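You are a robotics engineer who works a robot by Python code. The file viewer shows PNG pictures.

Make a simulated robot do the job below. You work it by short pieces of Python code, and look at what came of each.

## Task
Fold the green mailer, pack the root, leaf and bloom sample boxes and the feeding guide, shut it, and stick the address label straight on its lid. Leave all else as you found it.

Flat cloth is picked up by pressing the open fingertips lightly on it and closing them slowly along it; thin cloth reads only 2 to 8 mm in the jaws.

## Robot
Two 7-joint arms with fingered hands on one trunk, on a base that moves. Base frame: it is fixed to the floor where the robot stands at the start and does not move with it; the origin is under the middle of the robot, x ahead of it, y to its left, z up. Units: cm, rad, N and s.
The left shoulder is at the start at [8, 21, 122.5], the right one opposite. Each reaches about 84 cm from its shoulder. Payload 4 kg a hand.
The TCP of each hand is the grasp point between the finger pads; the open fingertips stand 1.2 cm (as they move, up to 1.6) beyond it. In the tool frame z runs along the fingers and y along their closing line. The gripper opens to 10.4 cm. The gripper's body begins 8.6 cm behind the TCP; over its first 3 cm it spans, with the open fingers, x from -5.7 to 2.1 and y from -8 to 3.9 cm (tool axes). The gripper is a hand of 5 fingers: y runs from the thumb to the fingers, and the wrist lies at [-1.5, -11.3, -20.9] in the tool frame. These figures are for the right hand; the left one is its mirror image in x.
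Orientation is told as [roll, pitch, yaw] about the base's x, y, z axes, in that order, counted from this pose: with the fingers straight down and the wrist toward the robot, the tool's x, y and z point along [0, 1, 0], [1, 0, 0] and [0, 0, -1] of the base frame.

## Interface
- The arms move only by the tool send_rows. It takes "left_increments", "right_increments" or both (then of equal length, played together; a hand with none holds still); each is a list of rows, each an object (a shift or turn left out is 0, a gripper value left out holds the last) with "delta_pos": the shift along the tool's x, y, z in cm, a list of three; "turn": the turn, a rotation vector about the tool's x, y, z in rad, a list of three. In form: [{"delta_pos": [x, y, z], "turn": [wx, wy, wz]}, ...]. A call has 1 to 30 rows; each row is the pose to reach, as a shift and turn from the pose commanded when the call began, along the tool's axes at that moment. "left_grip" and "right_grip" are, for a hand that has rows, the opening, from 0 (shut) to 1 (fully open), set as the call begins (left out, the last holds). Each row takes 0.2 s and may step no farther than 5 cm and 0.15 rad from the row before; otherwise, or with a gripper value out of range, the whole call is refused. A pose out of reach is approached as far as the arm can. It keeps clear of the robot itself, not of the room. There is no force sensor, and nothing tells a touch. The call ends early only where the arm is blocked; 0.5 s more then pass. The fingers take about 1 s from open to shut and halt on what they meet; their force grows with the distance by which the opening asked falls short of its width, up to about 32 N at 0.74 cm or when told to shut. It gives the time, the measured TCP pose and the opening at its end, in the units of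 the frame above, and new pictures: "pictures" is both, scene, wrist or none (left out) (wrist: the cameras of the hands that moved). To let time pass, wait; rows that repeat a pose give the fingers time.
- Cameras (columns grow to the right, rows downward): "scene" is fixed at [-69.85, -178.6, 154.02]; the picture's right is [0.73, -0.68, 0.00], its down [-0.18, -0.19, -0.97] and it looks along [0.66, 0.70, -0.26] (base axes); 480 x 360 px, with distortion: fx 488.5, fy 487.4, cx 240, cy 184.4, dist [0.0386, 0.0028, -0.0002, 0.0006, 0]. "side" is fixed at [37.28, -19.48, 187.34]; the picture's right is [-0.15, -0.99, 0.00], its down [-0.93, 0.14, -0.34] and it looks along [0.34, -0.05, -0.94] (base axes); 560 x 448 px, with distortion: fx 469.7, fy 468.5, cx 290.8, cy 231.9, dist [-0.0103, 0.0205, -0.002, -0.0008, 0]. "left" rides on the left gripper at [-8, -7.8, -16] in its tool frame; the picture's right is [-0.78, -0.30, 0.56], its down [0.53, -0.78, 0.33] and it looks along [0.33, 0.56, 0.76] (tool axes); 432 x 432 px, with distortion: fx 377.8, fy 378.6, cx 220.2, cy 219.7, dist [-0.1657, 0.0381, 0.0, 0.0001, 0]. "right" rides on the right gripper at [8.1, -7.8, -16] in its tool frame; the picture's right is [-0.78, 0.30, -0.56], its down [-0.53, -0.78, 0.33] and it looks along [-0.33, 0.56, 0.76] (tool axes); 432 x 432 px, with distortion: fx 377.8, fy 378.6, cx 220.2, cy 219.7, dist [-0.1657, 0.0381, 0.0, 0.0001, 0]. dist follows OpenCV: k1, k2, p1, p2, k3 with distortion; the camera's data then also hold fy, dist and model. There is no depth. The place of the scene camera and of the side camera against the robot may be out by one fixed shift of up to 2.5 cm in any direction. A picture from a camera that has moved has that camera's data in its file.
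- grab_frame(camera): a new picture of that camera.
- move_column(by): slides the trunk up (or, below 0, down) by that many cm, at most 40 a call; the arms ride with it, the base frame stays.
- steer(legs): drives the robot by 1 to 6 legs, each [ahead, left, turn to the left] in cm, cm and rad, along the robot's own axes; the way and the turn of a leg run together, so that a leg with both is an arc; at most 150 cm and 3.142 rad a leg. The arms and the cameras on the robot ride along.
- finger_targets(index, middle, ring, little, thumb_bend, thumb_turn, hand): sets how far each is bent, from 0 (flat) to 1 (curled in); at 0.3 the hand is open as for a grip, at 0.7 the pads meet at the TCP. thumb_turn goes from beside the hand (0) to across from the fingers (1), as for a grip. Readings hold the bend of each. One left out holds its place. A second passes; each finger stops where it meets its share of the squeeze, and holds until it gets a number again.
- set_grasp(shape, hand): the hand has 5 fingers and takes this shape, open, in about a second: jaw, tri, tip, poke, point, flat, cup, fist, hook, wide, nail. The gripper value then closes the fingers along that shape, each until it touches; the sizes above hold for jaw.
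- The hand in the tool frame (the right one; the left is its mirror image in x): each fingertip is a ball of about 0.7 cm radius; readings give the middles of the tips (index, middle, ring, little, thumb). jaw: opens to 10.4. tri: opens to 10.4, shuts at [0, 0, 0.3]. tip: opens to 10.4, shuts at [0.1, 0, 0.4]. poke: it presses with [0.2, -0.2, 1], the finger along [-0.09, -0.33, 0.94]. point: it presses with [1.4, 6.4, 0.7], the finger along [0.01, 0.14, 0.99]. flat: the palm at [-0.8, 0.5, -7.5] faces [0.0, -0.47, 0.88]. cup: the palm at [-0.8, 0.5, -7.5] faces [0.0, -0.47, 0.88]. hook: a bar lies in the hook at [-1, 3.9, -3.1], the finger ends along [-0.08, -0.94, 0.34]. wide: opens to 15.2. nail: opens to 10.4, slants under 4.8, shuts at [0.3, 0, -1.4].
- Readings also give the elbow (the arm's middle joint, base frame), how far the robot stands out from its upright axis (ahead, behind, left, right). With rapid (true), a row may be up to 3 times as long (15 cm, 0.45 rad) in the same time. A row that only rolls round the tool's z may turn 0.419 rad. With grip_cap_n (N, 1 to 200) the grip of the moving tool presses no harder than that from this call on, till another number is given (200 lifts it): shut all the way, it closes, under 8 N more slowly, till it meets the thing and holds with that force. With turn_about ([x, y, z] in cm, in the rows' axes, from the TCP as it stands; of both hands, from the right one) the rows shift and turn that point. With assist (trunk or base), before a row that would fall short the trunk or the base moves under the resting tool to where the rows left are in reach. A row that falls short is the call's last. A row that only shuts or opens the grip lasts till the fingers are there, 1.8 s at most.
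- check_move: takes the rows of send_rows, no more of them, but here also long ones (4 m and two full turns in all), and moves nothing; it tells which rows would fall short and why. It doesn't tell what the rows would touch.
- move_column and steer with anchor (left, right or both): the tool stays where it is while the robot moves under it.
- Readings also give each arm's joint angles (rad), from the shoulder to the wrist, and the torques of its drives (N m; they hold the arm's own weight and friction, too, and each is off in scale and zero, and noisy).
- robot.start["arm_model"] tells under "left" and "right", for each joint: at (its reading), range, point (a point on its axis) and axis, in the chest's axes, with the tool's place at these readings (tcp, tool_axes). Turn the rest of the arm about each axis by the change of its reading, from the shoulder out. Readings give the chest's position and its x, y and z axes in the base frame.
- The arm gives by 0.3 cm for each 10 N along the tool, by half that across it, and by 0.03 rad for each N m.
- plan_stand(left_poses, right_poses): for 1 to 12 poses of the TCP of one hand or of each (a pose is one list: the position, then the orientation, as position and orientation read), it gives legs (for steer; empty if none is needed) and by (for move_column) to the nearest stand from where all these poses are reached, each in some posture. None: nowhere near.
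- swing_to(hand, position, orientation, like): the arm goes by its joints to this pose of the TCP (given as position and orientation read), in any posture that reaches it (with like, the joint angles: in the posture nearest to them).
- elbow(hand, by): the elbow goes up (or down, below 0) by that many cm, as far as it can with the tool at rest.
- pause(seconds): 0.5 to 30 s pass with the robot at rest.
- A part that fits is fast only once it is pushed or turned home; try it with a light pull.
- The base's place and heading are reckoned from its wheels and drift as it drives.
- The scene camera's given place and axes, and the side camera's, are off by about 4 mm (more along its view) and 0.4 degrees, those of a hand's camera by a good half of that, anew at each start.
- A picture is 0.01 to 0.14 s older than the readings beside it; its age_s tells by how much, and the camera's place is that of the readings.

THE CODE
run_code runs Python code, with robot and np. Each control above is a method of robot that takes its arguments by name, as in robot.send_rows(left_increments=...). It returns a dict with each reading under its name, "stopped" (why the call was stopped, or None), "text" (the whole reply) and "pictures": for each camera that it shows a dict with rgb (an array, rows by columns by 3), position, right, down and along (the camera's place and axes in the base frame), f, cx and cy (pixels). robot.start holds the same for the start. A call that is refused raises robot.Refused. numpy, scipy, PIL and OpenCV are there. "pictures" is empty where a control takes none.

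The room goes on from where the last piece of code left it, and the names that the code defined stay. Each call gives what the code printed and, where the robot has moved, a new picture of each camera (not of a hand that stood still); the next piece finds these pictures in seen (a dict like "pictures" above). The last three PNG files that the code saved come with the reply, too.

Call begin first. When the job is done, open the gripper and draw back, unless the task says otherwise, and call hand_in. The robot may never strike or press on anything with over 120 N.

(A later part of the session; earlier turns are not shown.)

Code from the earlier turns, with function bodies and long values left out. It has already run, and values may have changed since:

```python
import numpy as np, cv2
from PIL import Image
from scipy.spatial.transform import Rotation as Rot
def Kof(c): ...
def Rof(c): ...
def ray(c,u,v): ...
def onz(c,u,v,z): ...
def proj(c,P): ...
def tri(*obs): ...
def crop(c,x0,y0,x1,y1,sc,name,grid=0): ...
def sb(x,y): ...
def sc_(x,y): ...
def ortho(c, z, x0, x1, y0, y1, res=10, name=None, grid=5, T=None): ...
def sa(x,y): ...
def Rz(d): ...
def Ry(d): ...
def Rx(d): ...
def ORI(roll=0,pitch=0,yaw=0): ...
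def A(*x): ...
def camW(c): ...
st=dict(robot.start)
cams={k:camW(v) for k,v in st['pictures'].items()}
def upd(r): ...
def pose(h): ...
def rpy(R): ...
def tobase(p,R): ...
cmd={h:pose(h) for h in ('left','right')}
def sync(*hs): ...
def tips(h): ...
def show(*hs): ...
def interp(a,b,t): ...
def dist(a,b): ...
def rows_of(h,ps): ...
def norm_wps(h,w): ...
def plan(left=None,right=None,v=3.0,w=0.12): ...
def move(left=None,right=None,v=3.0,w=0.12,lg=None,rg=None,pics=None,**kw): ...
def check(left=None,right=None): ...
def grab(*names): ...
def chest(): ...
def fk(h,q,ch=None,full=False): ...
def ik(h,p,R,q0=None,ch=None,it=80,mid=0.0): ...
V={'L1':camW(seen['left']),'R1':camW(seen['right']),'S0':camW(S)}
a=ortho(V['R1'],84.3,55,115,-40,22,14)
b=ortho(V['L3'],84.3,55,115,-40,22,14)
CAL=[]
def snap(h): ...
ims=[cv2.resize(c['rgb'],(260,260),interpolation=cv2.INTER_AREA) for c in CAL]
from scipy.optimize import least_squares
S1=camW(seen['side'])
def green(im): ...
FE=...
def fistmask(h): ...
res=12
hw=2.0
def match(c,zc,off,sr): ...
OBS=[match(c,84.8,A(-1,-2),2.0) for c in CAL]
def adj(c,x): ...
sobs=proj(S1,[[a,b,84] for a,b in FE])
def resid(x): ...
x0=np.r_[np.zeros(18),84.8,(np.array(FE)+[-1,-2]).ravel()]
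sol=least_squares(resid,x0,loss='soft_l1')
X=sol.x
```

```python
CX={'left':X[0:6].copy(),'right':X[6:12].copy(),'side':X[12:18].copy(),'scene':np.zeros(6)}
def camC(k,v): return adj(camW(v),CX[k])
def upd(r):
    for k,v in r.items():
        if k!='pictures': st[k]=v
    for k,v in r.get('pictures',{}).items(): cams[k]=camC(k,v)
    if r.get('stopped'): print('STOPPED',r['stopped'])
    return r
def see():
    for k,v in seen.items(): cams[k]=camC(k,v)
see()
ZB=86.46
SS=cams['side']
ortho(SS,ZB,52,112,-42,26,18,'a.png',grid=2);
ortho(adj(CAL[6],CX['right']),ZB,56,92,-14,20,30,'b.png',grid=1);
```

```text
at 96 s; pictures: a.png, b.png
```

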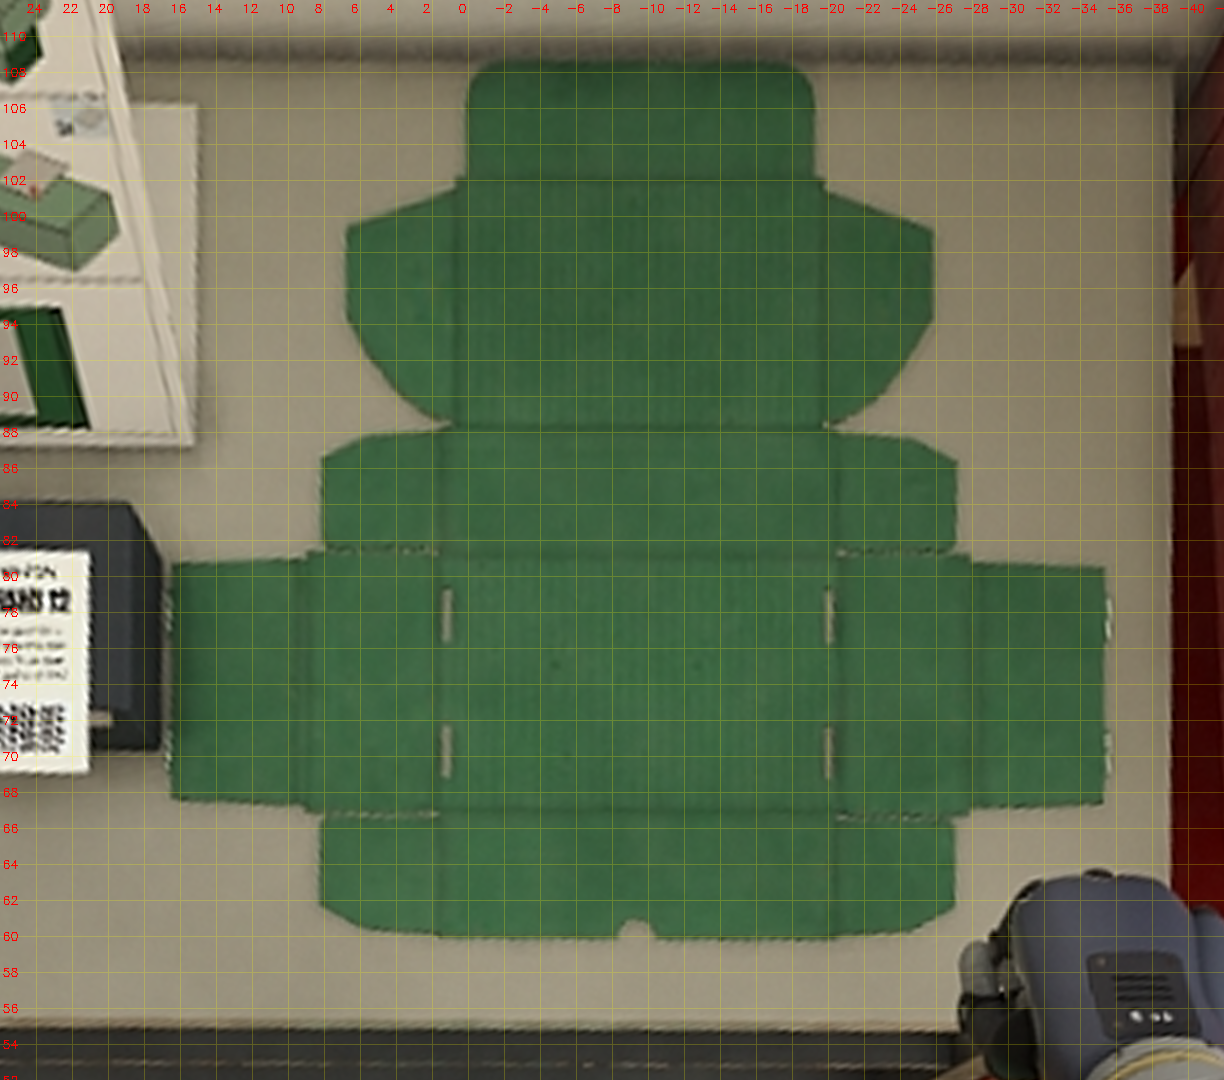

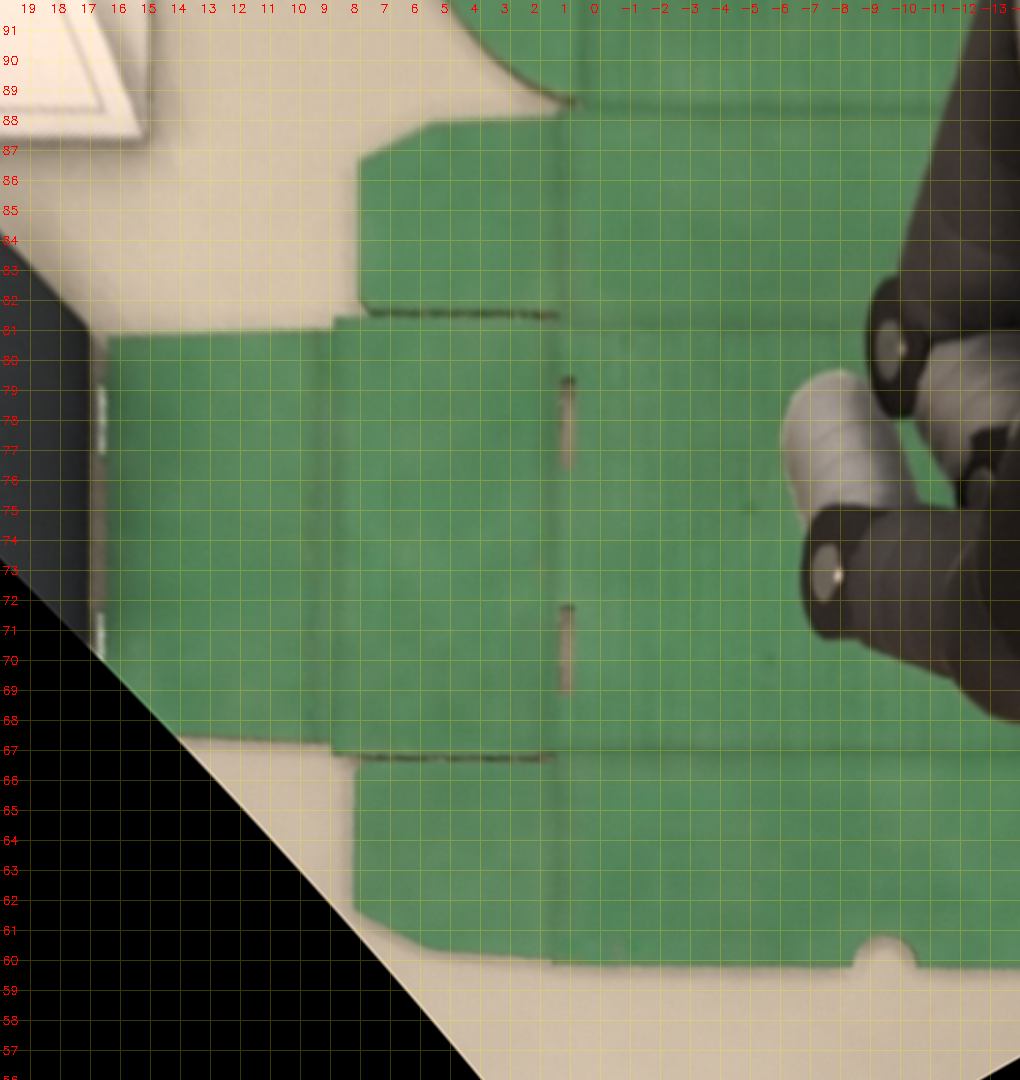

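```python
def wrench(h,dtau):
    P,T,pts,axs=fk(h,st[h+'_joint angles'],None,True)
    J=np.cross(axs,P-pts)/100
    return np.linalg.lstsq(J,-dtau,rcond=None)[0]
def probe(h,d,n,step=0.1,thr=0.22,fi=0,verbose=True):
    d=np.array(d,float);p0,R=cmd[h];move(**{h:(p0,R)});t0=tips(h)[fi];tau0=np.array(st[h+'_joint torques']);log=[]
    for i in range(1,n+1):
        move(**{h:(p0+d*step*i,R)})
        t=tips(h)[fi];lag=step*i-(t-t0)@d;F=wrench(h,np.array(st[h+'_joint torques'])-tau0)
        if verbose: print('%.2f'%(step*i),t,'tcp',pose(h)[0],'lag %.2f'%lag,F.round(1))
        if lag>thr: break
    return t
def tipat(h,P,R,fi=0,loc=None):
    loc=np.array(st[h+'_fingertips'][fi]) if loc is None else loc
    return (np.array(P,float)-R@loc,R)
upd(robot.set_grasp(shape='poke',hand='left'))
R=ORI(0,0,-30)
move(left=[tipat('left',(61,13,95),R),tipat('left',(61,13,87.8),R)])
probe('left',(0,0,-1),16)
move(left=[tipat('left',(61,13,92),R),tipat('left',(73,-2,92),R),tipat('left',(73,-2,87.8),R)])
probe('left',(0,0,-1),16)
show('left')
```

```text
0.10 [60.61 13.1  87.88] tcp [60.74 13.33 88.21] lag 0.06 [-0.5  0.5  1.3]
0.20 [60.6  13.2  87.75] tcp [60.73 13.44 88.08] lag 0.03 [ 0.6 -0.   0.4]
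0.30 [60.58 13.19 87.7 ] tcp [60.71 13.42 88.03] lag 0.08 [-0.8 -0.2  1.5]
0.40 [60.45 13.22 87.52] tcp [60.58 13.45 87.85] lag -0.00 [-0.1 -0.2  1. ]
0.50 [60.45 13.22 87.47] tcp [60.58 13.45 87.8 ] lag 0.05 [-0.2 -0.1  1.1]
0.60 [60.45 13.16 87.41] tcp [60.58 13.4  87.74] lag 0.09 [-0.1 -0.2  1.2]
0.70 [60.42 13.13 87.32] tcp [60.55 13.36 87.65] lag 0.10 [-0.2 -0.1  1.5]
0.80 [60.43 13.11 87.22] tcp [60.56 13.34 87.55] lag 0.10 [-0.7 -0.2  1.9]
0.90 [60.67 13.16 87.19] tcp [60.8  13.39 87.52] lag 0.17 [-0.5 -0.4  1.2]
1.00 [60.59 13.1  86.93] tcp [60.73 13.34 87.26] lag 0.01 [ 0.6 -0.   0.7]
1.10 [60.58 13.1  86.88] tcp [60.72 13.33 87.21] lag 0.06 [-0.7 -0.4  1.2]
1.20 [60.48 13.03 86.76] tcp [60.62 13.26 87.09] lag 0.04 [-0.5  0.   1.9]
1.30 [60.29 13.2  86.7 ] tcp [60.54 13.34 86.99] lag 0.08 [-0.9 -0.2  3.3]
1.40 [60.3  13.19 86.73] tcp [60.55 13.33 87.02] lag 0.21 [-1.4 -0.   5.3]
1.50 [60.33 13.11 86.7 ] tcp [60.58 13.32 86.97] lag 0.28 [-1.8  0.1  6.5]
0.10 [73.21 -2.19 87.67] tcp [73.21 -1.95 87.94] lag 0.07 [-1.6  1.1  1. ]
0.20 [73.24 -2.07 87.71] tcp [73.24 -1.83 87.98] lag 0.21 [-3.1  1.8  2.3]
0.30 [73.07 -1.97 87.48] tcp [73.07 -1.73 87.75] lag 0.08 [-2.8  1.4  2. ]
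0.40 [73.08 -2.02 87.4 ] tcp [73.09 -1.77 87.67] lag 0.10 [-3.5  1.1  2.2]
0.50 [73.15 -2.24 87.35] tcp [73.15 -2.   87.62] lag 0.15 [-2.6  1.5  1.7]
0.60 [73.17 -2.15 87.26] tcp [73.17 -1.91 87.53] lag 0.16 [-3.2  1.6  2.1]
0.70 [73.16 -2.08 87.06] tcp [73.16 -1.84 87.33] lag 0.06 [-3.4  2.1  2.9]
0.80 [73.17 -2.1  87.25] tcp [73.08 -1.86 87.52] lag 0.35 [-3.2  1.5  4.3]
left p [73.08 -1.86 87.52] rpy [  0.   -0.1 -29.9] err [-0.17 -0.08  0.25] [-0.1 -0.1  0.1] gap 0.0 elb [ 36.  16. 109.] q [-0.22  0.48 -0.17  1.01  0.19 -0.84 -0.19]
at 116 s; pictures: scene, left, side
```

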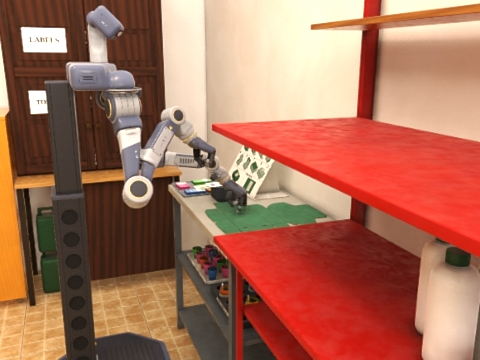

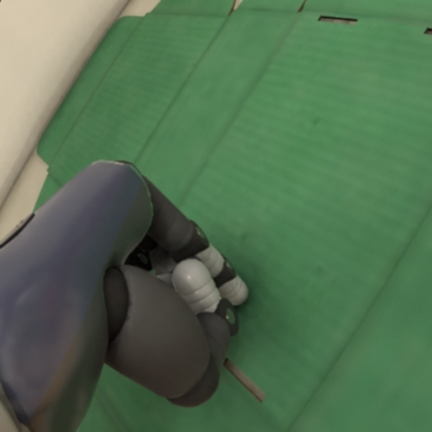

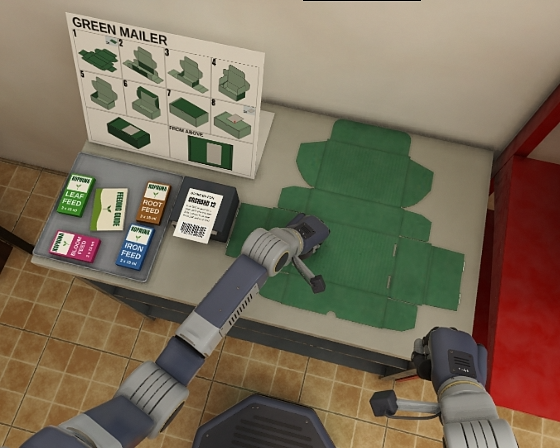

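```python
ZT=86.1
def tq(h): return np.array(st[h+'_joint torques'])
def press(h,F=8,d=(0,0,-1),step=0.12,n=25,verbose=False):
    d=np.array(d,float);p0,R=cmd[h]; 
    ts=[]
    for i in range(2): move(**{h:(p0+d*0.1*i,R)}); ts.append(tq(h))
    tau0=ts[-1];p0=cmd[h][0]
    for i in range(1,n+1):
        move(**{h:(p0+d*step*i,R)}); f=wrench(h,tq(h)-tau0)
        if verbose: print('%.2f'%(step*i),pose(h)[0],f.round(1))
        if -f@d>F: break
    print(h,'pressed',f.round(1),'steps',i,'tips z',tips(h)[:,2],'cmd',cmd[h][0]); return tau0
p,R=cmd['left']; move(left=(p+A(0,0,7),R))
upd(robot.set_grasp(shape='jaw',hand='left'))
for y in (-45,-60,-75,-90): print(y,ik('left',A(76,-3,87.5),ORI(0,0,y)))
R=ORI(0,0,-65)
move(left=[(A(75.5,-3,93),R),(A(75.5,-3,88.1),R)],lg=0.9)
print(tips('left'))
press('left',8)
upd(robot.set_grasp(shape='nail',hand='right'))
R=ORI(0,-8,0)
move(right=(A(56,-18,98),R),rg=0.45)
move(right=tipat('right',(58,-16,88.5),R,4),pics='both'); show(); print(tips('right'))
```

```text
-45 (array([-0.19,  0.67, -0.19,  0.72,  0.49, -0.83, -0.63]), np.float64(0.0076679618324132885), array([ 40.82,  15.89, 111.87]), 0.689816120384555)
-60 (array([-0.16,  0.77, -0.21,  0.56,  0.7 , -0.91, -1.02]), np.float64(0.0005652479672784575), array([ 43.26,  16.01, 113.72]), 0.5274941379374257)
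-75 (array([-0.17,  0.93, -0.2 ,  0.28,  0.86, -0.99, -1.4 ]), np.float64(0.008447942271027345), array([ 46.58,  15.31, 117.13]), 0.24769343247891734)
-90 (array([-0.19,  1.07, -0.2 ,  0.03,  0.93, -1.05, -1.72]), np.float64(1.0394506239872114), array([ 48.92,  14.36, 120.49]), 0.0)
[[77.08 -8.02 87.59]
 [78.7  -7.42 87.84]
 [80.1  -6.72 88.05]
 [81.56 -6.03 89.8 ]
 [72.99  1.83 87.84]]
left pressed [-1.9  1.1  8.9] steps 9 tips z [86.9  87.08 87.39 89.15 87.02] cmd [75.5  -3.   86.92]
left p [75.51 -3.14 87.35] rpy [  0.3  -0.5 -65. ] err [ 0.01 -0.14  0.43] [-0.3 -0.5  0. ] gap 9.09 elb [ 43.  16. 114.] q [-0.16  0.77 -0.17  0.56  0.72 -0.96 -1.13]
right p [ 61.25 -15.99  87.56] rpy [-0.2 -7.8 -0.1] err [0.07 0.05 0.05] [-0.2  0.2 -0.1] gap 4.8 elb [ 24. -37. 110.] q [ 1.36  0.46 -2.1   1.63 -0.26 -0.87  1.01]
[[ 64.14 -15.88  89.29]
 [ 60.38 -16.85  92.2 ]
 [ 59.75 -18.55  92.97]
 [ 59.65 -19.59  93.56]
 [ 57.99 -15.87  88.55]]
at 131 s; pictures: scene, right, left, side
```

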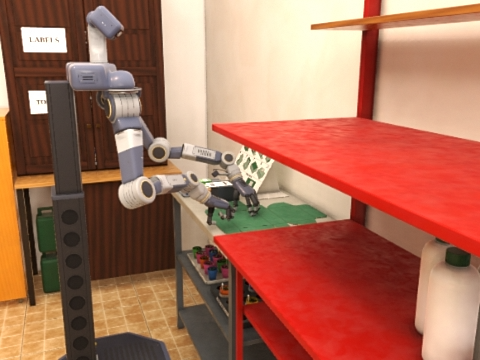

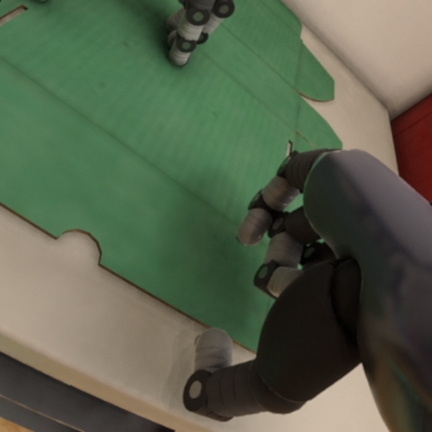

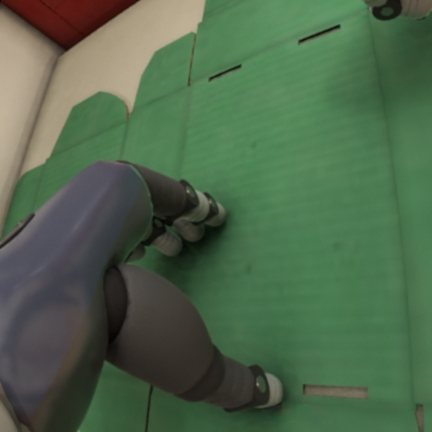

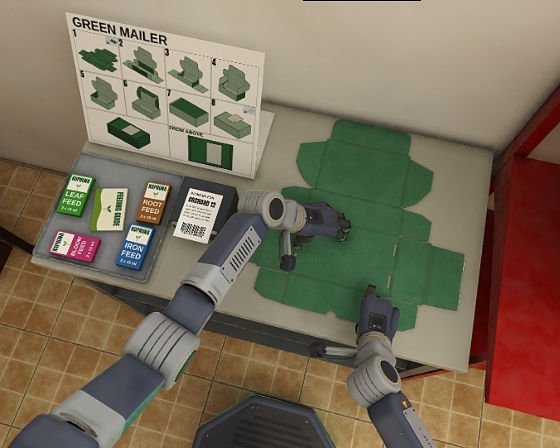

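```python
upd(robot.finger_targets(index=0.0,hand='right')); print(st['right_bend'],st['right_fingertips'])
R=cmd['right'][1]
move(right=tipat('right',(58,-16,87.7),R,4))
tau0=press('right',2.5,verbose=True,step=0.1)
p0=cmd['right'][0]; ims=[]
for i in range(1,11):
    move(right=p0+A(0.25*i,0,0),pics='wrist' if i%2==0 else None)
    print(i,tips('right')[4],wrench('right',tq('right')-tau0).round(1))
    if i%2==0: ims.append(crop(cams['right'],130,280,290,432,2.2,None))
    if wrench('right',tq('right')-tau0)[0]<-9: break
Image.fromarray(np.hstack(ims)).save('a.png')
```

```text
[0.29, 0.93, 0.95, 0.96, 0.39, 1.0] [[0.89, 6.44, -1.12], [-0.88, -0.22, -4.71], [-2.58, -0.74, -5.55], [-3.62, -0.75, -6.15], [0.11, -3.09, -1.43]]
0.10 [ 61.18 -16.07  86.53] [ 2.1 -0.1 -1.1]
0.20 [ 61.13 -16.15  86.41] [-1.9 -1.2  2. ]
0.30 [ 61.11 -16.15  86.39] [1.  0.  0.1]
0.40 [ 61.17 -16.09  86.24] [ 1.5 -0.   1. ]
0.50 [ 61.23 -16.09  86.11] [ 1.4  0.5 -0.7]
0.60 [ 61.21 -16.14  86.04] [-0.2 -0.8  1.1]
0.70 [ 61.19 -16.16  85.79] [-0.3 -0.5  0.2]
0.80 [ 61.17 -16.13  85.79] [ 0.7 -0.4  1. ]
0.90 [ 61.16 -16.12  85.76] [-0.  -0.7  3. ]
right pressed [-0.  -0.7  3. ] steps 9 tips z [89.48 90.4  91.16 91.75 86.75] cmd [ 61.26 -16.11  85.71]
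1 [ 58.08 -16.15  86.65] [-0.1 -0.8  2.1]
2 [ 58.47 -16.    86.71] [ 1.  -0.3  1.6]
3 [ 58.58 -16.04  86.7 ] [ 0.3 -0.4  2.3]
4 [ 58.95 -15.87  86.7 ] [-1.6 -1.3  4.1]
5 [ 59.12 -16.01  86.61] [ 2.2  0.6 -0.4]
6 [ 59.1  -16.08  86.77] [-0.5  0.1  0.4]
7 [ 59.47 -16.11  86.72] [-2.2 -0.1  1.6]
8 [ 59.77 -16.09  86.92] [-2.4 -0.2  3.2]
9 [ 59.99 -15.94  86.97] [-2.9 -0.6  2.9]
10 [ 60.16 -16.01  86.8 ] [-4.1 -0.7  2.8]
at 145 s; pictures: scene, right, side, a.png
```

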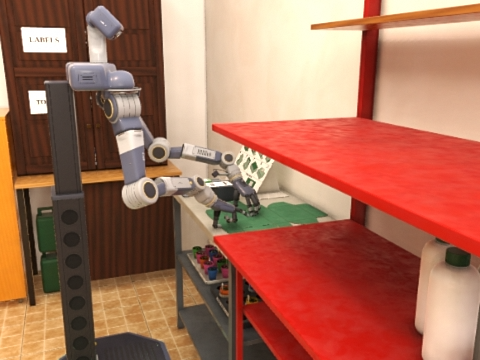

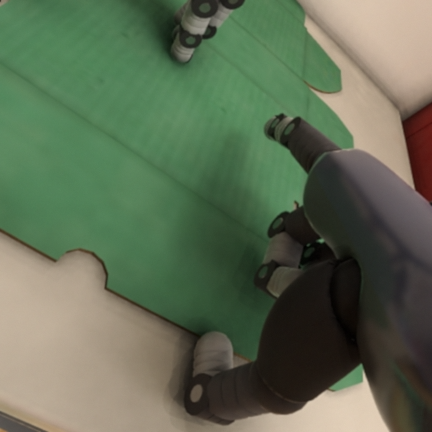

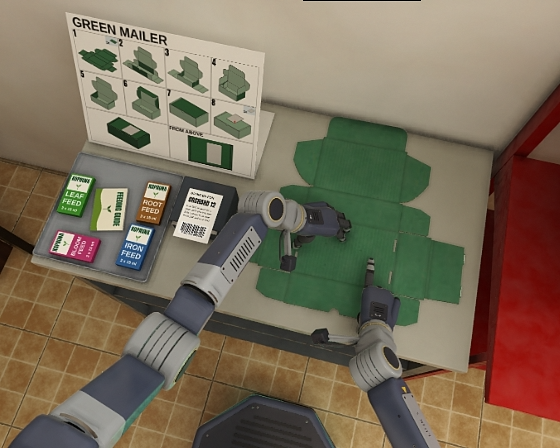

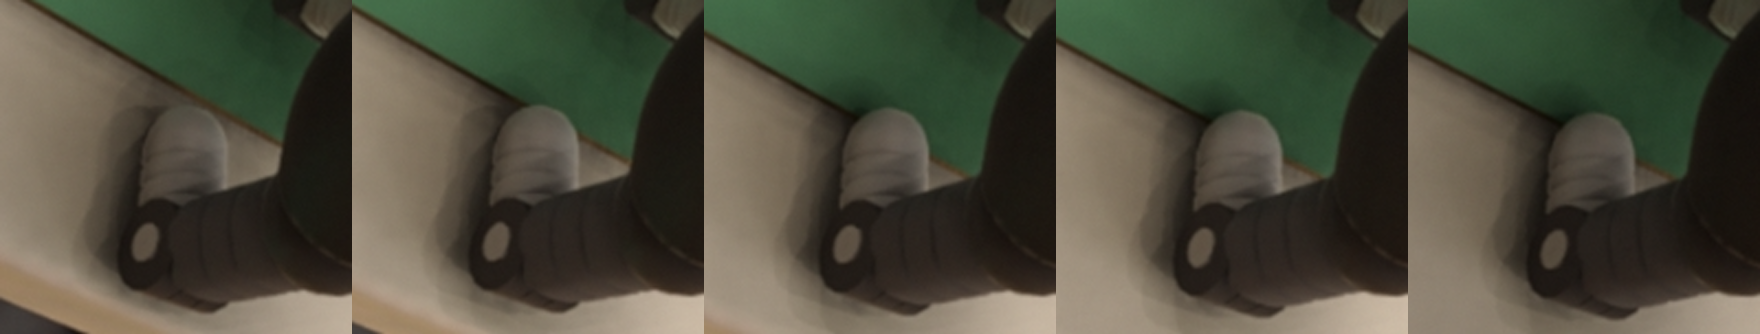

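```python
p0=cmd['right'][0]; ims=[];ims2=[]
for i,(da,dz) in enumerate([(0.0,0.4),(0.05,0.8),(0.15,1.3),(0.3,1.9)]):
    move(right=p0+A(da,0,dz),pics='wrist')
    print(i,tips('right')[4],wrench('right',tq('right')-tau0).round(1))
    ims.append(cams['right']['rgb'])
Image.fromarray(np.hstack(ims)).save('a.png')
```

```text
0 [ 60.15 -16.02  86.78] [-2.   0.4 -2.1]
1 [ 60.36 -16.08  87.17] [-2.9 -0.2 -1.7]
2 [ 60.2  -15.97  87.78] [-5.  -0.3 -0.5]
3 [ 60.41 -15.93  88.12] [-3.   0.2 -1.7]
at 147 s; pictures: scene, right, side, a.png
```

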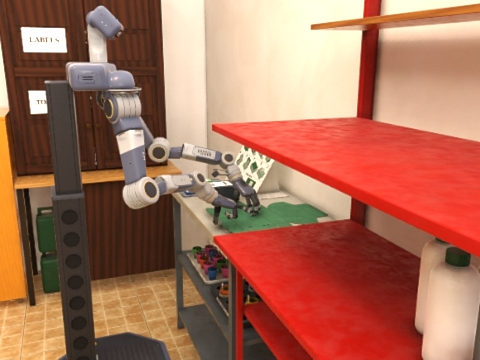

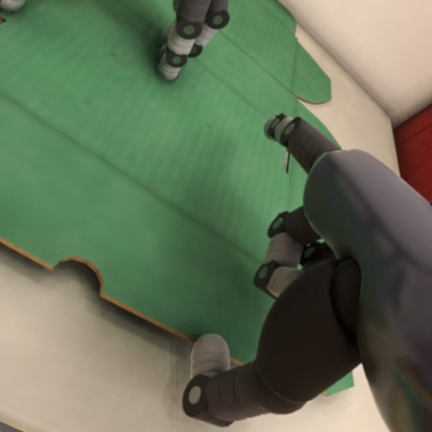

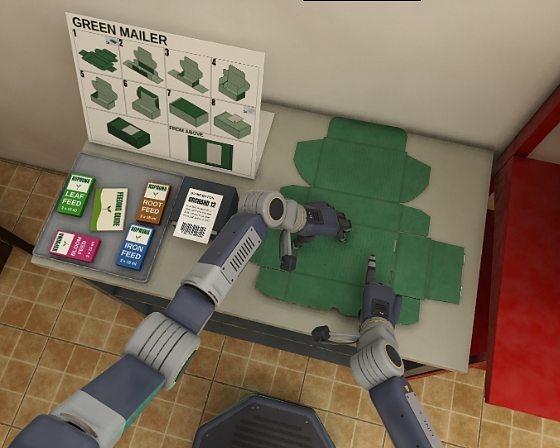

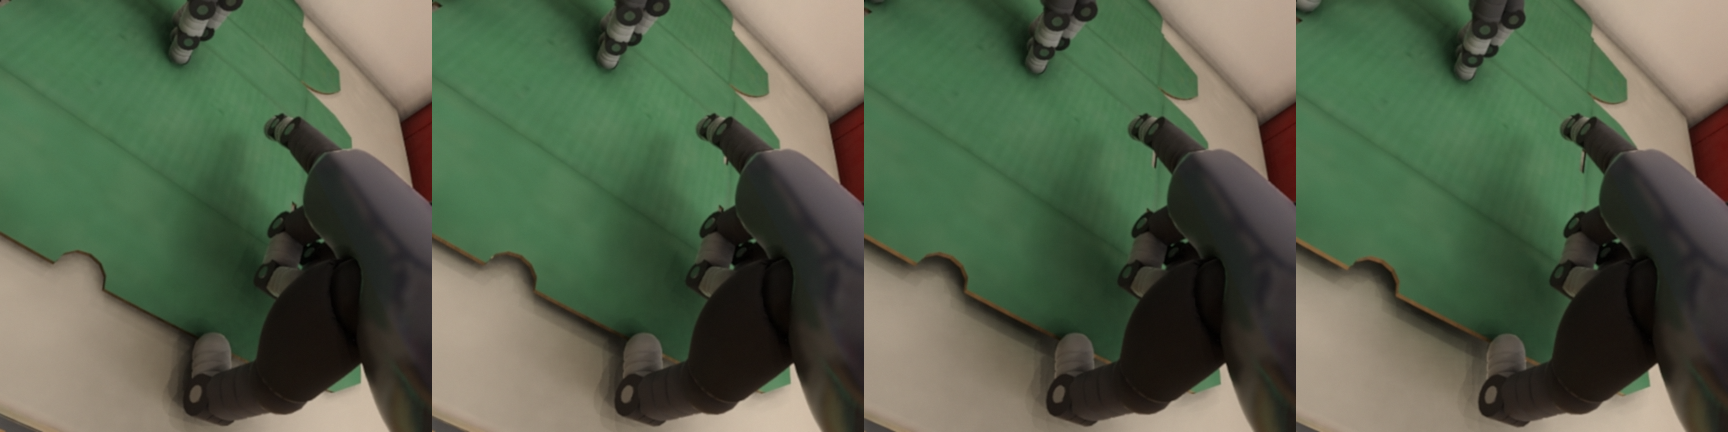

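```python
loc=np.array(st['right_fingertips'][4]); T0=cmd['right'][0]+cmd['right'][1]@loc
C=A(67.7,T0[1],86.3); v=T0-C; r0=np.linalg.norm(v); a0=np.degrees(np.arctan2(v[2],-v[0])); print(T0,r0,a0)
ims=[]
for an in (25,35,45,55):
    P=C+r0*A(-np.cos(np.radians(an)),0,np.sin(np.radians(an)))
    move(right=tipat('right',P,ORI(0,-8+(an-a0)*0.5,0),loc=loc),v=0.5,pics='wrist')
    print(an,tips('right')[4],tips('right')[0],wrench('right',tq('right')-tau0).round(1)); ims.append(cams['right']['rgb'])
Image.fromarray(np.hstack(ims)).save('a.png')
```

```text
[ 60.52 -16.01  88.42] 7.484025377959439 16.452358003565134
25 [ 61.25 -15.97  89.62] [ 74.01 -14.73  91.49] [ 1.2  1.3 -1.6]
35 [ 61.68 -15.98  90.69] [ 74.57 -14.83  91.47] [-1.1  2.9 -1.9]
45 [ 62.49 -16.03  91.78] [ 75.39 -14.84  91.35] [-5.9  2.  -0.9]
55 [ 63.57 -15.93  92.46] [ 76.37 -14.74  90.87] [-5.4  2.5 -3.7]
at 151 s; pictures: scene, right, side, a.png
```

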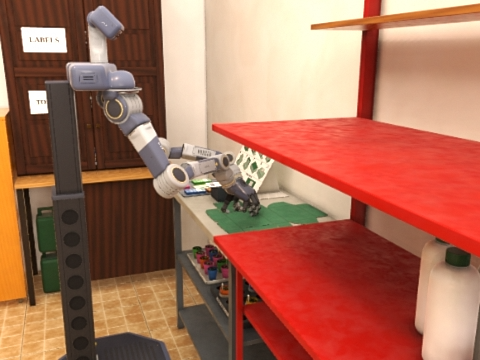

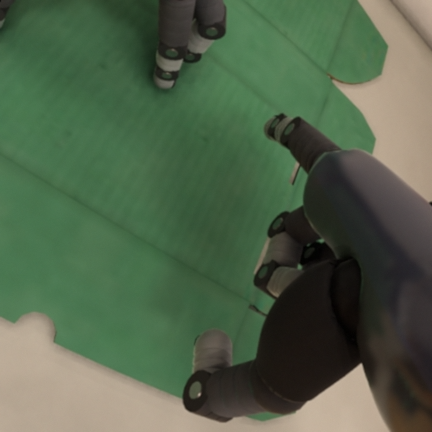

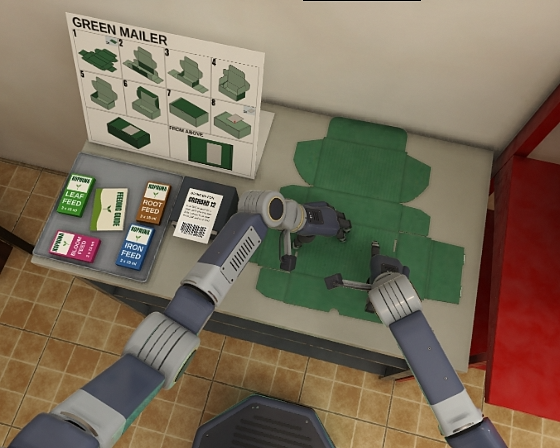

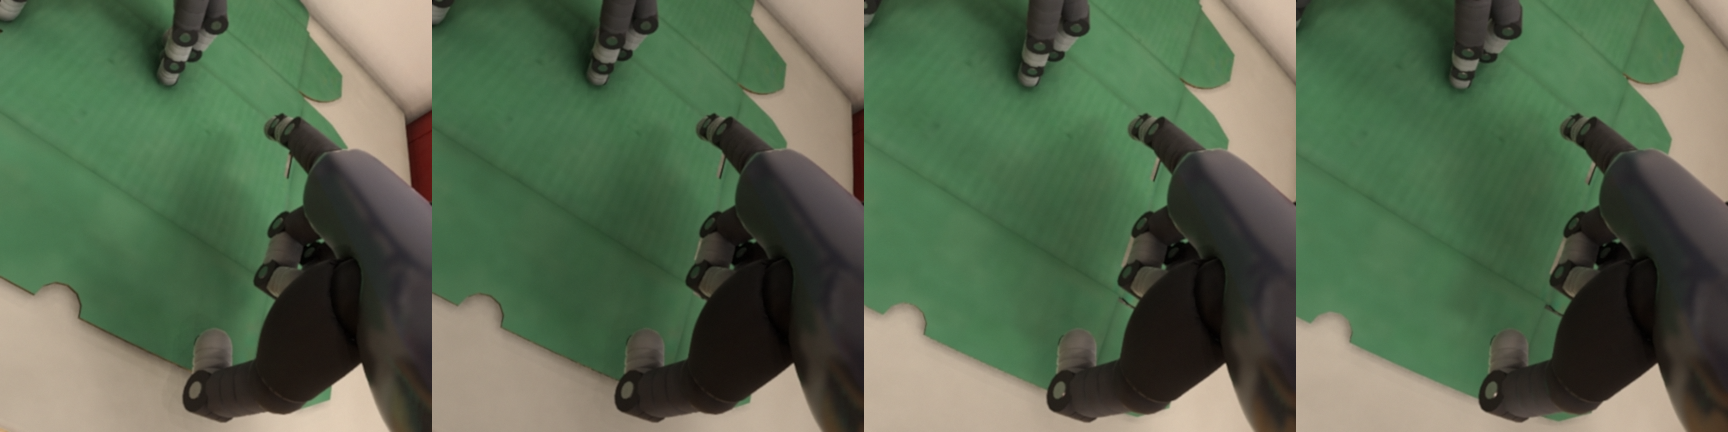

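```python
HX,HY=7.07,11.0
def TF(R=np.eye(3),t=(0,0,0)):
    M=np.eye(4);M[:3,:3]=R;M[:3,3]=t;return M
def app(M,P): P=np.atleast_2d(np.array(P,float)); return P@M[:3,:3].T+M[:3,3]
def child(M,t,yaw,ang): return M@TF(Rz(yaw),t)@TF(Ry(-ang))   # local x runs outward from the crease, z = inner face normal
B=dict(a=74.03,b=-9.42,yaw=-0.35,z=86.3,F=0,K=0,FL=0,FR=0,KL=0,KR=0,L=0,R=0,L1=0,L2=0,R1=0,R2=0,D=0,WL=0,WR=0,T=0,pitch=0,roll=0)
def frames(B):
    M={}
    M['base']=TF(Rz(B['yaw'])@Ry(B['pitch'])@Rx(B['roll']),(B['a'],B['b'],B['z']))
    M['F']=child(M['base'],(-HX,0,0),180,B['F']); M['K']=child(M['base'],(HX,0,0),0,B['K'])
    M['FL']=child(M['F'],(0,-10.87,0),-90,B['FL']); M['FR']=child(M['F'],(0,10.87,0),90,B['FR'])
    M['KL']=child(M['K'],(0,10.87,0),90,B['KL']); M['KR']=child(M['K'],(0,-10.87,0),-90,B['KR'])
    for s,sg in (('L',1),('R',-1)):
        M[s]=child(M['base'],(0,sg*HY,0),90*sg,B[s]); M[s+'1']=child(M[s],(7.25,0,0),0,B[s+'1']); M[s+'2']=child(M[s+'1'],(0.65,0,0),0,B[s+'2'])
    M['D']=child(M['K'],(7.2,0,0),0,B['D']); M['WL']=child(M['D'],(0,10.15,0),90,B['WL']); M['WR']=child(M['D'],(0,-10.15,0),-90,B['WR'])
    M['T']=child(M['D'],(13.8,0,0),0,B['T']); return M
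ear=[(0,.5),(6.3,.5),(6.65,.9),(6.65,5.45),(4.2,6.75),(0,7.05)]
wing=[(0,.15),(1.7,.75),(3.3,2.0),(4.7,3.8),(6.05,6.3),(6.05,11.0),(0,13.1)]
fl=lambda P,s:[(x,s*y) for x,y in P]
POLY={'base':[(-HX,-HY),(HX,-HY),(HX,HY),(-HX,HY)],
 'F':[(0,-10.87),(7.1,-10.87),(7.1,-1.05),(6.4,-.75),(6.05,0),(6.4,.75),(7.1,1.05),(7.1,10.87),(0,10.87)],'K':[(0,-10.87),(7.2,-10.87),(7.2,10.87),(0,10.87)],
 'FL':fl(ear,1),'FR':fl(ear,-1),'KL':fl(ear,-1),'KR':fl(ear,1),
 'D':[(0,-10.15),(13.8,-10.15),(13.8,10.15),(0,10.15)],'WL':fl(wing,-1),'WR':fl(wing,1),
 'T':[(0,-9.65),(4.6,-9.65),(5.9,-9.1),(6.5,-7.8),(6.5,7.8),(5.9,9.1),(4.6,9.65),(0,9.65)]}
for s_ in 'LR':
    POLY[s_]=[(0,-7.25),(7.25,-7.25),(7.25,7.25),(0,7.25)]; POLY[s_+'1']=[(0,-6.9),(.65,-6.9),(.65,6.9),(0,6.9)]; POLY[s_+'2']=[(0,-6.9),(7.0,-6.55),(7.0,6.55),(0,6.9)]
SLOTS=[[(x0,s_*10.35),(x1,s_*10.35),(x1,s_*10.85),(x0,s_*10.85)] for s_ in (1,-1) for x0,x1 in((-5.3,-2.3),(2.3,5.3))]
def PT(B,k,x,y,z=0): return app(frames(B)[k],[x,y,z])[0]
def wire(c,B,sc=2,box=None,only=None,name=None,grid=0,extra=None,alpha=.6):
    H,W=c['rgb'].shape[:2]; x0,y0,x1,y1=box or (0,0,W,H); o=crop(c,x0,y0,x1,y1,sc,None,grid); ov=o.copy(); M=frames(B)
    items=[(k,P) for k,P in POLY.items()]+[('base',P) for P in SLOTS]
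    for k,P in items:
        if only and k not in only: continue
        Q=app(M[k],[(x,y,0.1) for x,y in P+[P[0]]]); Q=np.concatenate([np.linspace(Q[i],Q[i+1],8) for i in range(len(Q)-1)])
        q=(Q-c['position'])@Rof(c).T; ok=(q[:,2]>1)&(np.hypot(q[:,0],q[:,1])<1.0*q[:,2])
        uv=((proj(c,Q)-[x0,y0]+.5)*sc-.5)
        for i in range(len(Q)-1):
            if ok[i] and ok[i+1]: cv2.line(ov,tuple((uv[i]*16).astype(int)),tuple((uv[i+1]*16).astype(int)),(255,60,255),1,cv2.LINE_AA,4)
    for P in (extra if extra is not None else []):
        uv=(proj(c,P)[0]-[x0,y0]+.5)*sc; cv2.circle(ov,(int(uv[0]),int(uv[1])),4,(255,255,0),1)
    o=cv2.addWeighted(ov,alpha,o,1-alpha,0)
    if name: Image.fromarray(o).save(name)
    return o
def fit(B,keys,obs):
    # obs: (cam,panel,(x,y),(u,v))
    def f(x):
        b=dict(B);b.update(zip(keys,x));M=frames(b)
        return np.concatenate([proj(c,app(M[k],[p[0],p[1],.1]))[0]-uv for c,k,p,uv in obs]+[(x-x0)*0.01])
    x0=np.array([B[k] for k in keys],float); r=least_squares(f,x0); B.update(zip(keys,map(float,r.x)))
    print({k:round(B[k],2) for k in keys},'res',np.abs(r.fun[:2*len(obs)]).reshape(-1,2).max(1).round(1))
def hcat(*ims,name=None):
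    h=max(i.shape[0] for i in ims); o=np.hstack([np.pad(i,((0,h-i.shape[0]),(0,0),(0,0))) for i in ims])
    if name: Image.fromarray(o).save(name)
    return o
def edgefit(B,keys,cs,parts,rng=5,iters=3,verbose=True):
    # fit model outline to green / not-green edges
    G=[cv2.GaussianBlur(green(c['rgb']),(0,0),0.7) for c in cs]
    samp=[]
    for k in parts:
        for P in ([POLY[k]] if k!='slots' else SLOTS):
            for i in range(len(P)):
                p,q=np.array(P[i]),np.array(P[(i+1)%len(P)]);L=np.linalg.norm(q-p)
                if L<0.6: continue
                for t in np.linspace(0,1,int(L/0.6)+3)[1:-1]: samp.append((k if k!='slots' else 'base',p+(q-p)*t,(q-p)/L))
    ks=[s[0] for s in samp];pp=np.array([np.r_[s[1],.1,1] for s in samp]);dd=np.array([np.r_[s[2],0,0] for s in samp])
    def world(b):
        M=frames(b);Ms=np.array([M[k] for k in ks]);return np.einsum('nij,nj->ni',Ms,pp)[:,:3],np.einsum('nij,nj->ni',Ms,dd)[:,:3]
    for it in range(iters):
        P,D=world(B);T=[];r_=rng if it==0 else max(2,rng/(1+it))
        for c,g in zip(cs,G):
            uv=proj(c,P);d=proj(c,P+.1*D)-uv;d/=np.linalg.norm(d,axis=1)[:,None]+1e-9;n=np.c_[-d[:,1],d[:,0]]
            q=(P-c['position'])@Rof(c).T;ts=np.arange(-r_,r_+.01,.25)
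            ok=(q[:,2]>1)&(np.hypot(q[:,0],q[:,1])<q[:,2])&(uv>r_+2).all(1)&(uv<np.array(g.shape[::-1])-r_-3).all(1)
            X_=(uv[:,None,:]+ts[None,:,None]*n[:,None,:]).astype(np.float32)
            pr=cv2.remap(g,X_[...,0],X_[...,1],cv2.INTER_LINEAR);gr=np.abs(pr[:,4:]-pr[:,:-4]);j=gr.argmax(1)
            ok&=(gr.max(1)>0.18)&(j>0)&(j<gr.shape[1]-1)
            T.append((c,ok,uv+ts[2:-2][j][:,None]*n,n))
        x0=np.array([B[k] for k in keys],float)
        def f(x):
            b=dict(B);b.update(zip(keys,x));P,_=world(b)
            return np.concatenate([((proj(c,P[ok])-t[ok])*n[ok]).sum(1) for c,ok,t,n in T if ok.any()]+[(x-x0)*.02])
        r=least_squares(f,x0,loss='cauchy',f_scale=0.8);B.update(zip(keys,map(float,r.x)))
    if verbose: print({k:round(B[k],2) for k in keys},'n',len(r.fun),'med %.2f'%np.median(np.abs(r.fun)))
b0=dict(B); edgefit(b0,['a','b','yaw'],[SS],list(POLY)); 
see(); B['yaw']=3;B['a']=74.6
edgefit(B,['a','b','yaw'],[cams['side']],['R2','WR','WL','T','KR','KL'],8,4)
edgefit(B,['F'],[cams['right']],['F'],12,4)
hcat(wire(cams['side'],B,3,(210,100,490,350)),wire(cams['right'],B,1.75),name='a.png');
```

```text
{'a': 74.08, 'b': -9.42, 'yaw': -0.27} n 416 med 0.25
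{'a': 74.73, 'b': -9.45, 'yaw': 1.73} n 214 med 0.25
{'F': -0.84} n 6 med 1.00
at 151 s; pictures: a.png
```

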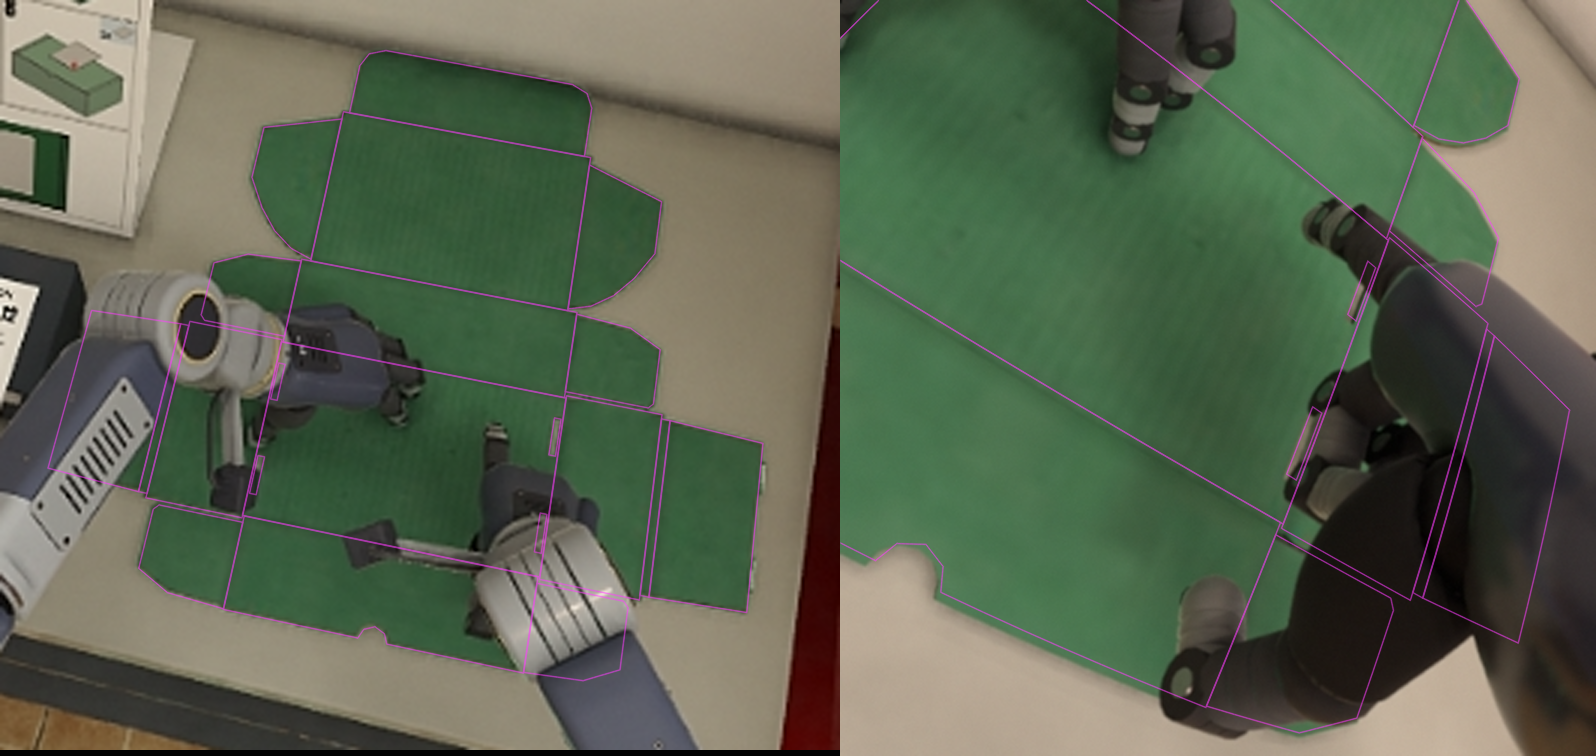

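```python
move(right=[cmd['right'][0]+A(0,0,5),(A(48,-28,100),ORI(0,-10,10))])
p,R=cmd['left']; move(left=p+A(0,0,2.0))
R=ORI(0,0,-60)
move(left=[(A(76.5,-8,90),R)],lg=0.6); move(left=A(76.5,-8,88.1)); print(tips('left'))
press('left',9)
p,R=cmd['left']
move(left=(p+A(-14.5,1.5,0),Rz(-1.7)@R),v=1.0)
grab('side'); B.update(a=60.3,b=-8,yaw=0,F=0)
edgefit(B,['a','b','yaw'],[cams['side']],['R2','WR','WL','T','KR','KL'],10,4)
show(); wire(cams['side'],B,3,(190,130,490,420),name='a.png');
```

```text
[[ 77.74 -11.63  87.69]
 [ 79.13 -10.77  87.74]
 [ 80.62 -10.1   88.19]
 [ 82.05  -9.38  89.32]
 [ 74.35  -4.66  87.8 ]]
left pressed [-2.1  0.3  9.6] steps 9 tips z [86.98 87.1  87.49 88.63 87.1 ] cmd [76.5  -8.   86.92]
{'a': 60.69, 'b': -9.01, 'yaw': 3.11} n 37 med 0.47
left p [62.14 -6.55 87.42] rpy [  0.5  -0.5 -61.5] err [ 0.14 -0.05  0.5 ] [-0.2 -0.6  0.2] gap 6.47 elb [ 31.  18. 107.] q [-0.2   0.3  -0.28  1.25  0.5  -1.02 -0.73]
right p [ 48.   -28.16 100.  ] rpy [  0.2 -10.1  10. ] err [ 0.   -0.16  0.  ] [ 0.2 -0.1  0.1] gap 11.29 elb [ 14. -51. 131.] q [ 1.86  1.33 -2.5   2.25 -0.15 -0.52  1.19]
at 164 s; pictures: scene, right, left, side, a.png
```

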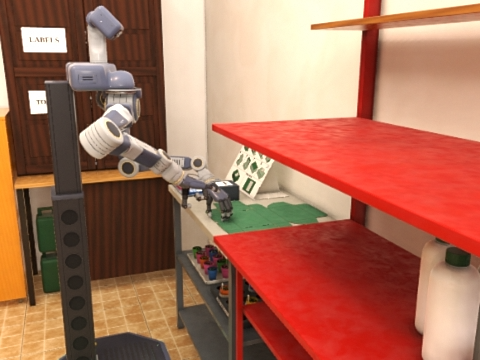

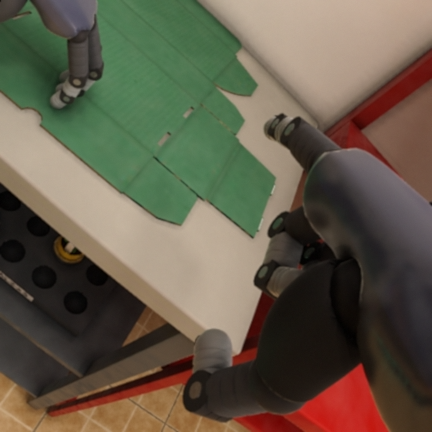

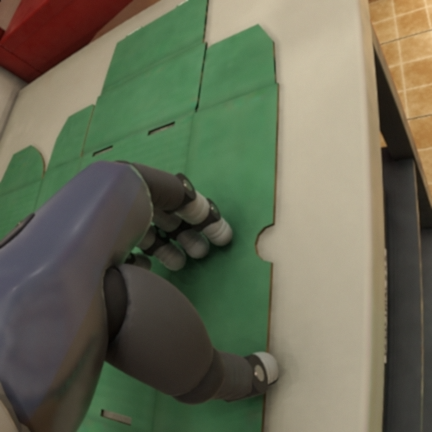

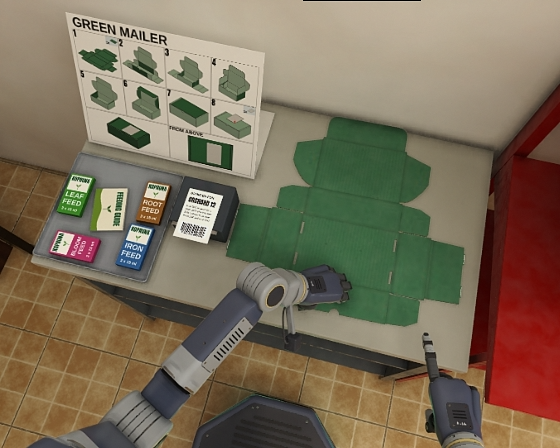

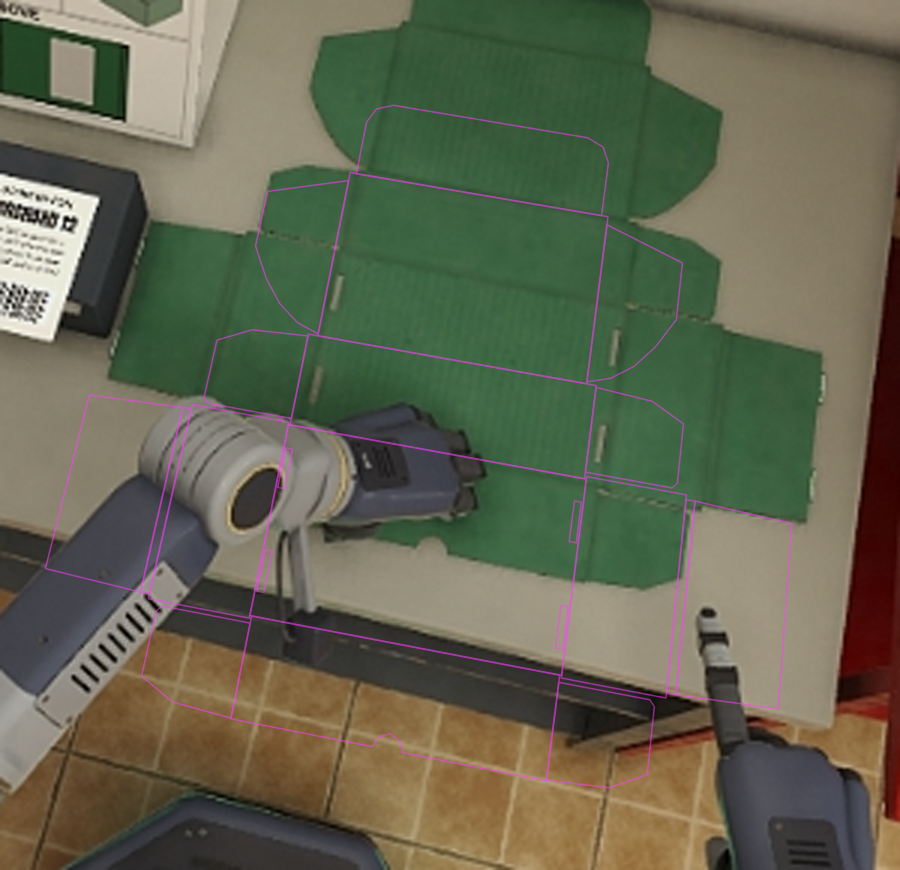

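```python
B.update(a=74.73,b=-9.45,yaw=1.73)
p,R=cmd['left']; move(left=p+A(0,0,5))
upd(robot.elbow(hand='right',by=-18)); sync('right')
upd(robot.set_grasp(shape='flat',hand='left')); print(st['left_fingertips'])
R=ORI(0,0,-35)
move(left=[tipat('left',(77,-9.5,91),R,1),tipat('left',(77,-9.5,87.9),R,1)]); print(tips('left'))
press('left',9,step=0.15)
p,R=cmd['left']
move(left=(p+A(-3,0.3,0),R),v=0.7)
grab('side'); B.update(a=73)
edgefit(B,['a','b','yaw'],[cams['side']],['R2','WR','WL','T','KR','KL'],10,4)
show(); wire(cams['side'],B,2.5,(190,100,490,400),name='a.png');
```

```text
[[-1.09, 9.55, -2.15], [1.11, 10.26, -1.61], [3.15, 9.12, -1.66], [5.24, 7.02, -3.01], [-4.69, 5.4, -4.69]]
[[ 74.91 -11.03  88.8 ]
 [ 77.12  -9.75  88.24]
 [ 77.57  -7.36  88.62]
 [ 76.82  -4.23  89.57]
 [ 70.05 -11.11  90.98]]
left pressed [ 2.5 -1.5  9.8] steps 19 tips z [87.24 86.89 87.09 87.93 89.23] cmd [67.96 -4.52 83.34]
{'a': 73.98, 'b': -9.33, 'yaw': 1.22} n 219 med 0.24
left p [65.34 -4.43 84.11] rpy [  0.2  -2.5 -34.6] err [ 0.38 -0.2   0.77] [-1.3 -2.2  0.4] gap 9.61 elb [ 30.  18. 107.] q [-0.26  0.26 -0.23  1.18  0.17 -0.74 -0.18]
right p [ 47.96 -27.95  99.94] rpy [  0.2 -10.1  10. ] err [-0.05  0.13  0.  ] [0. 0. 0.] gap 11.29 elb [ 14. -51. 131.] q [ 1.86  1.33 -2.5   2.25 -0.15 -0.52  1.19]
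at 182 s; pictures: scene, left, side, a.png
```

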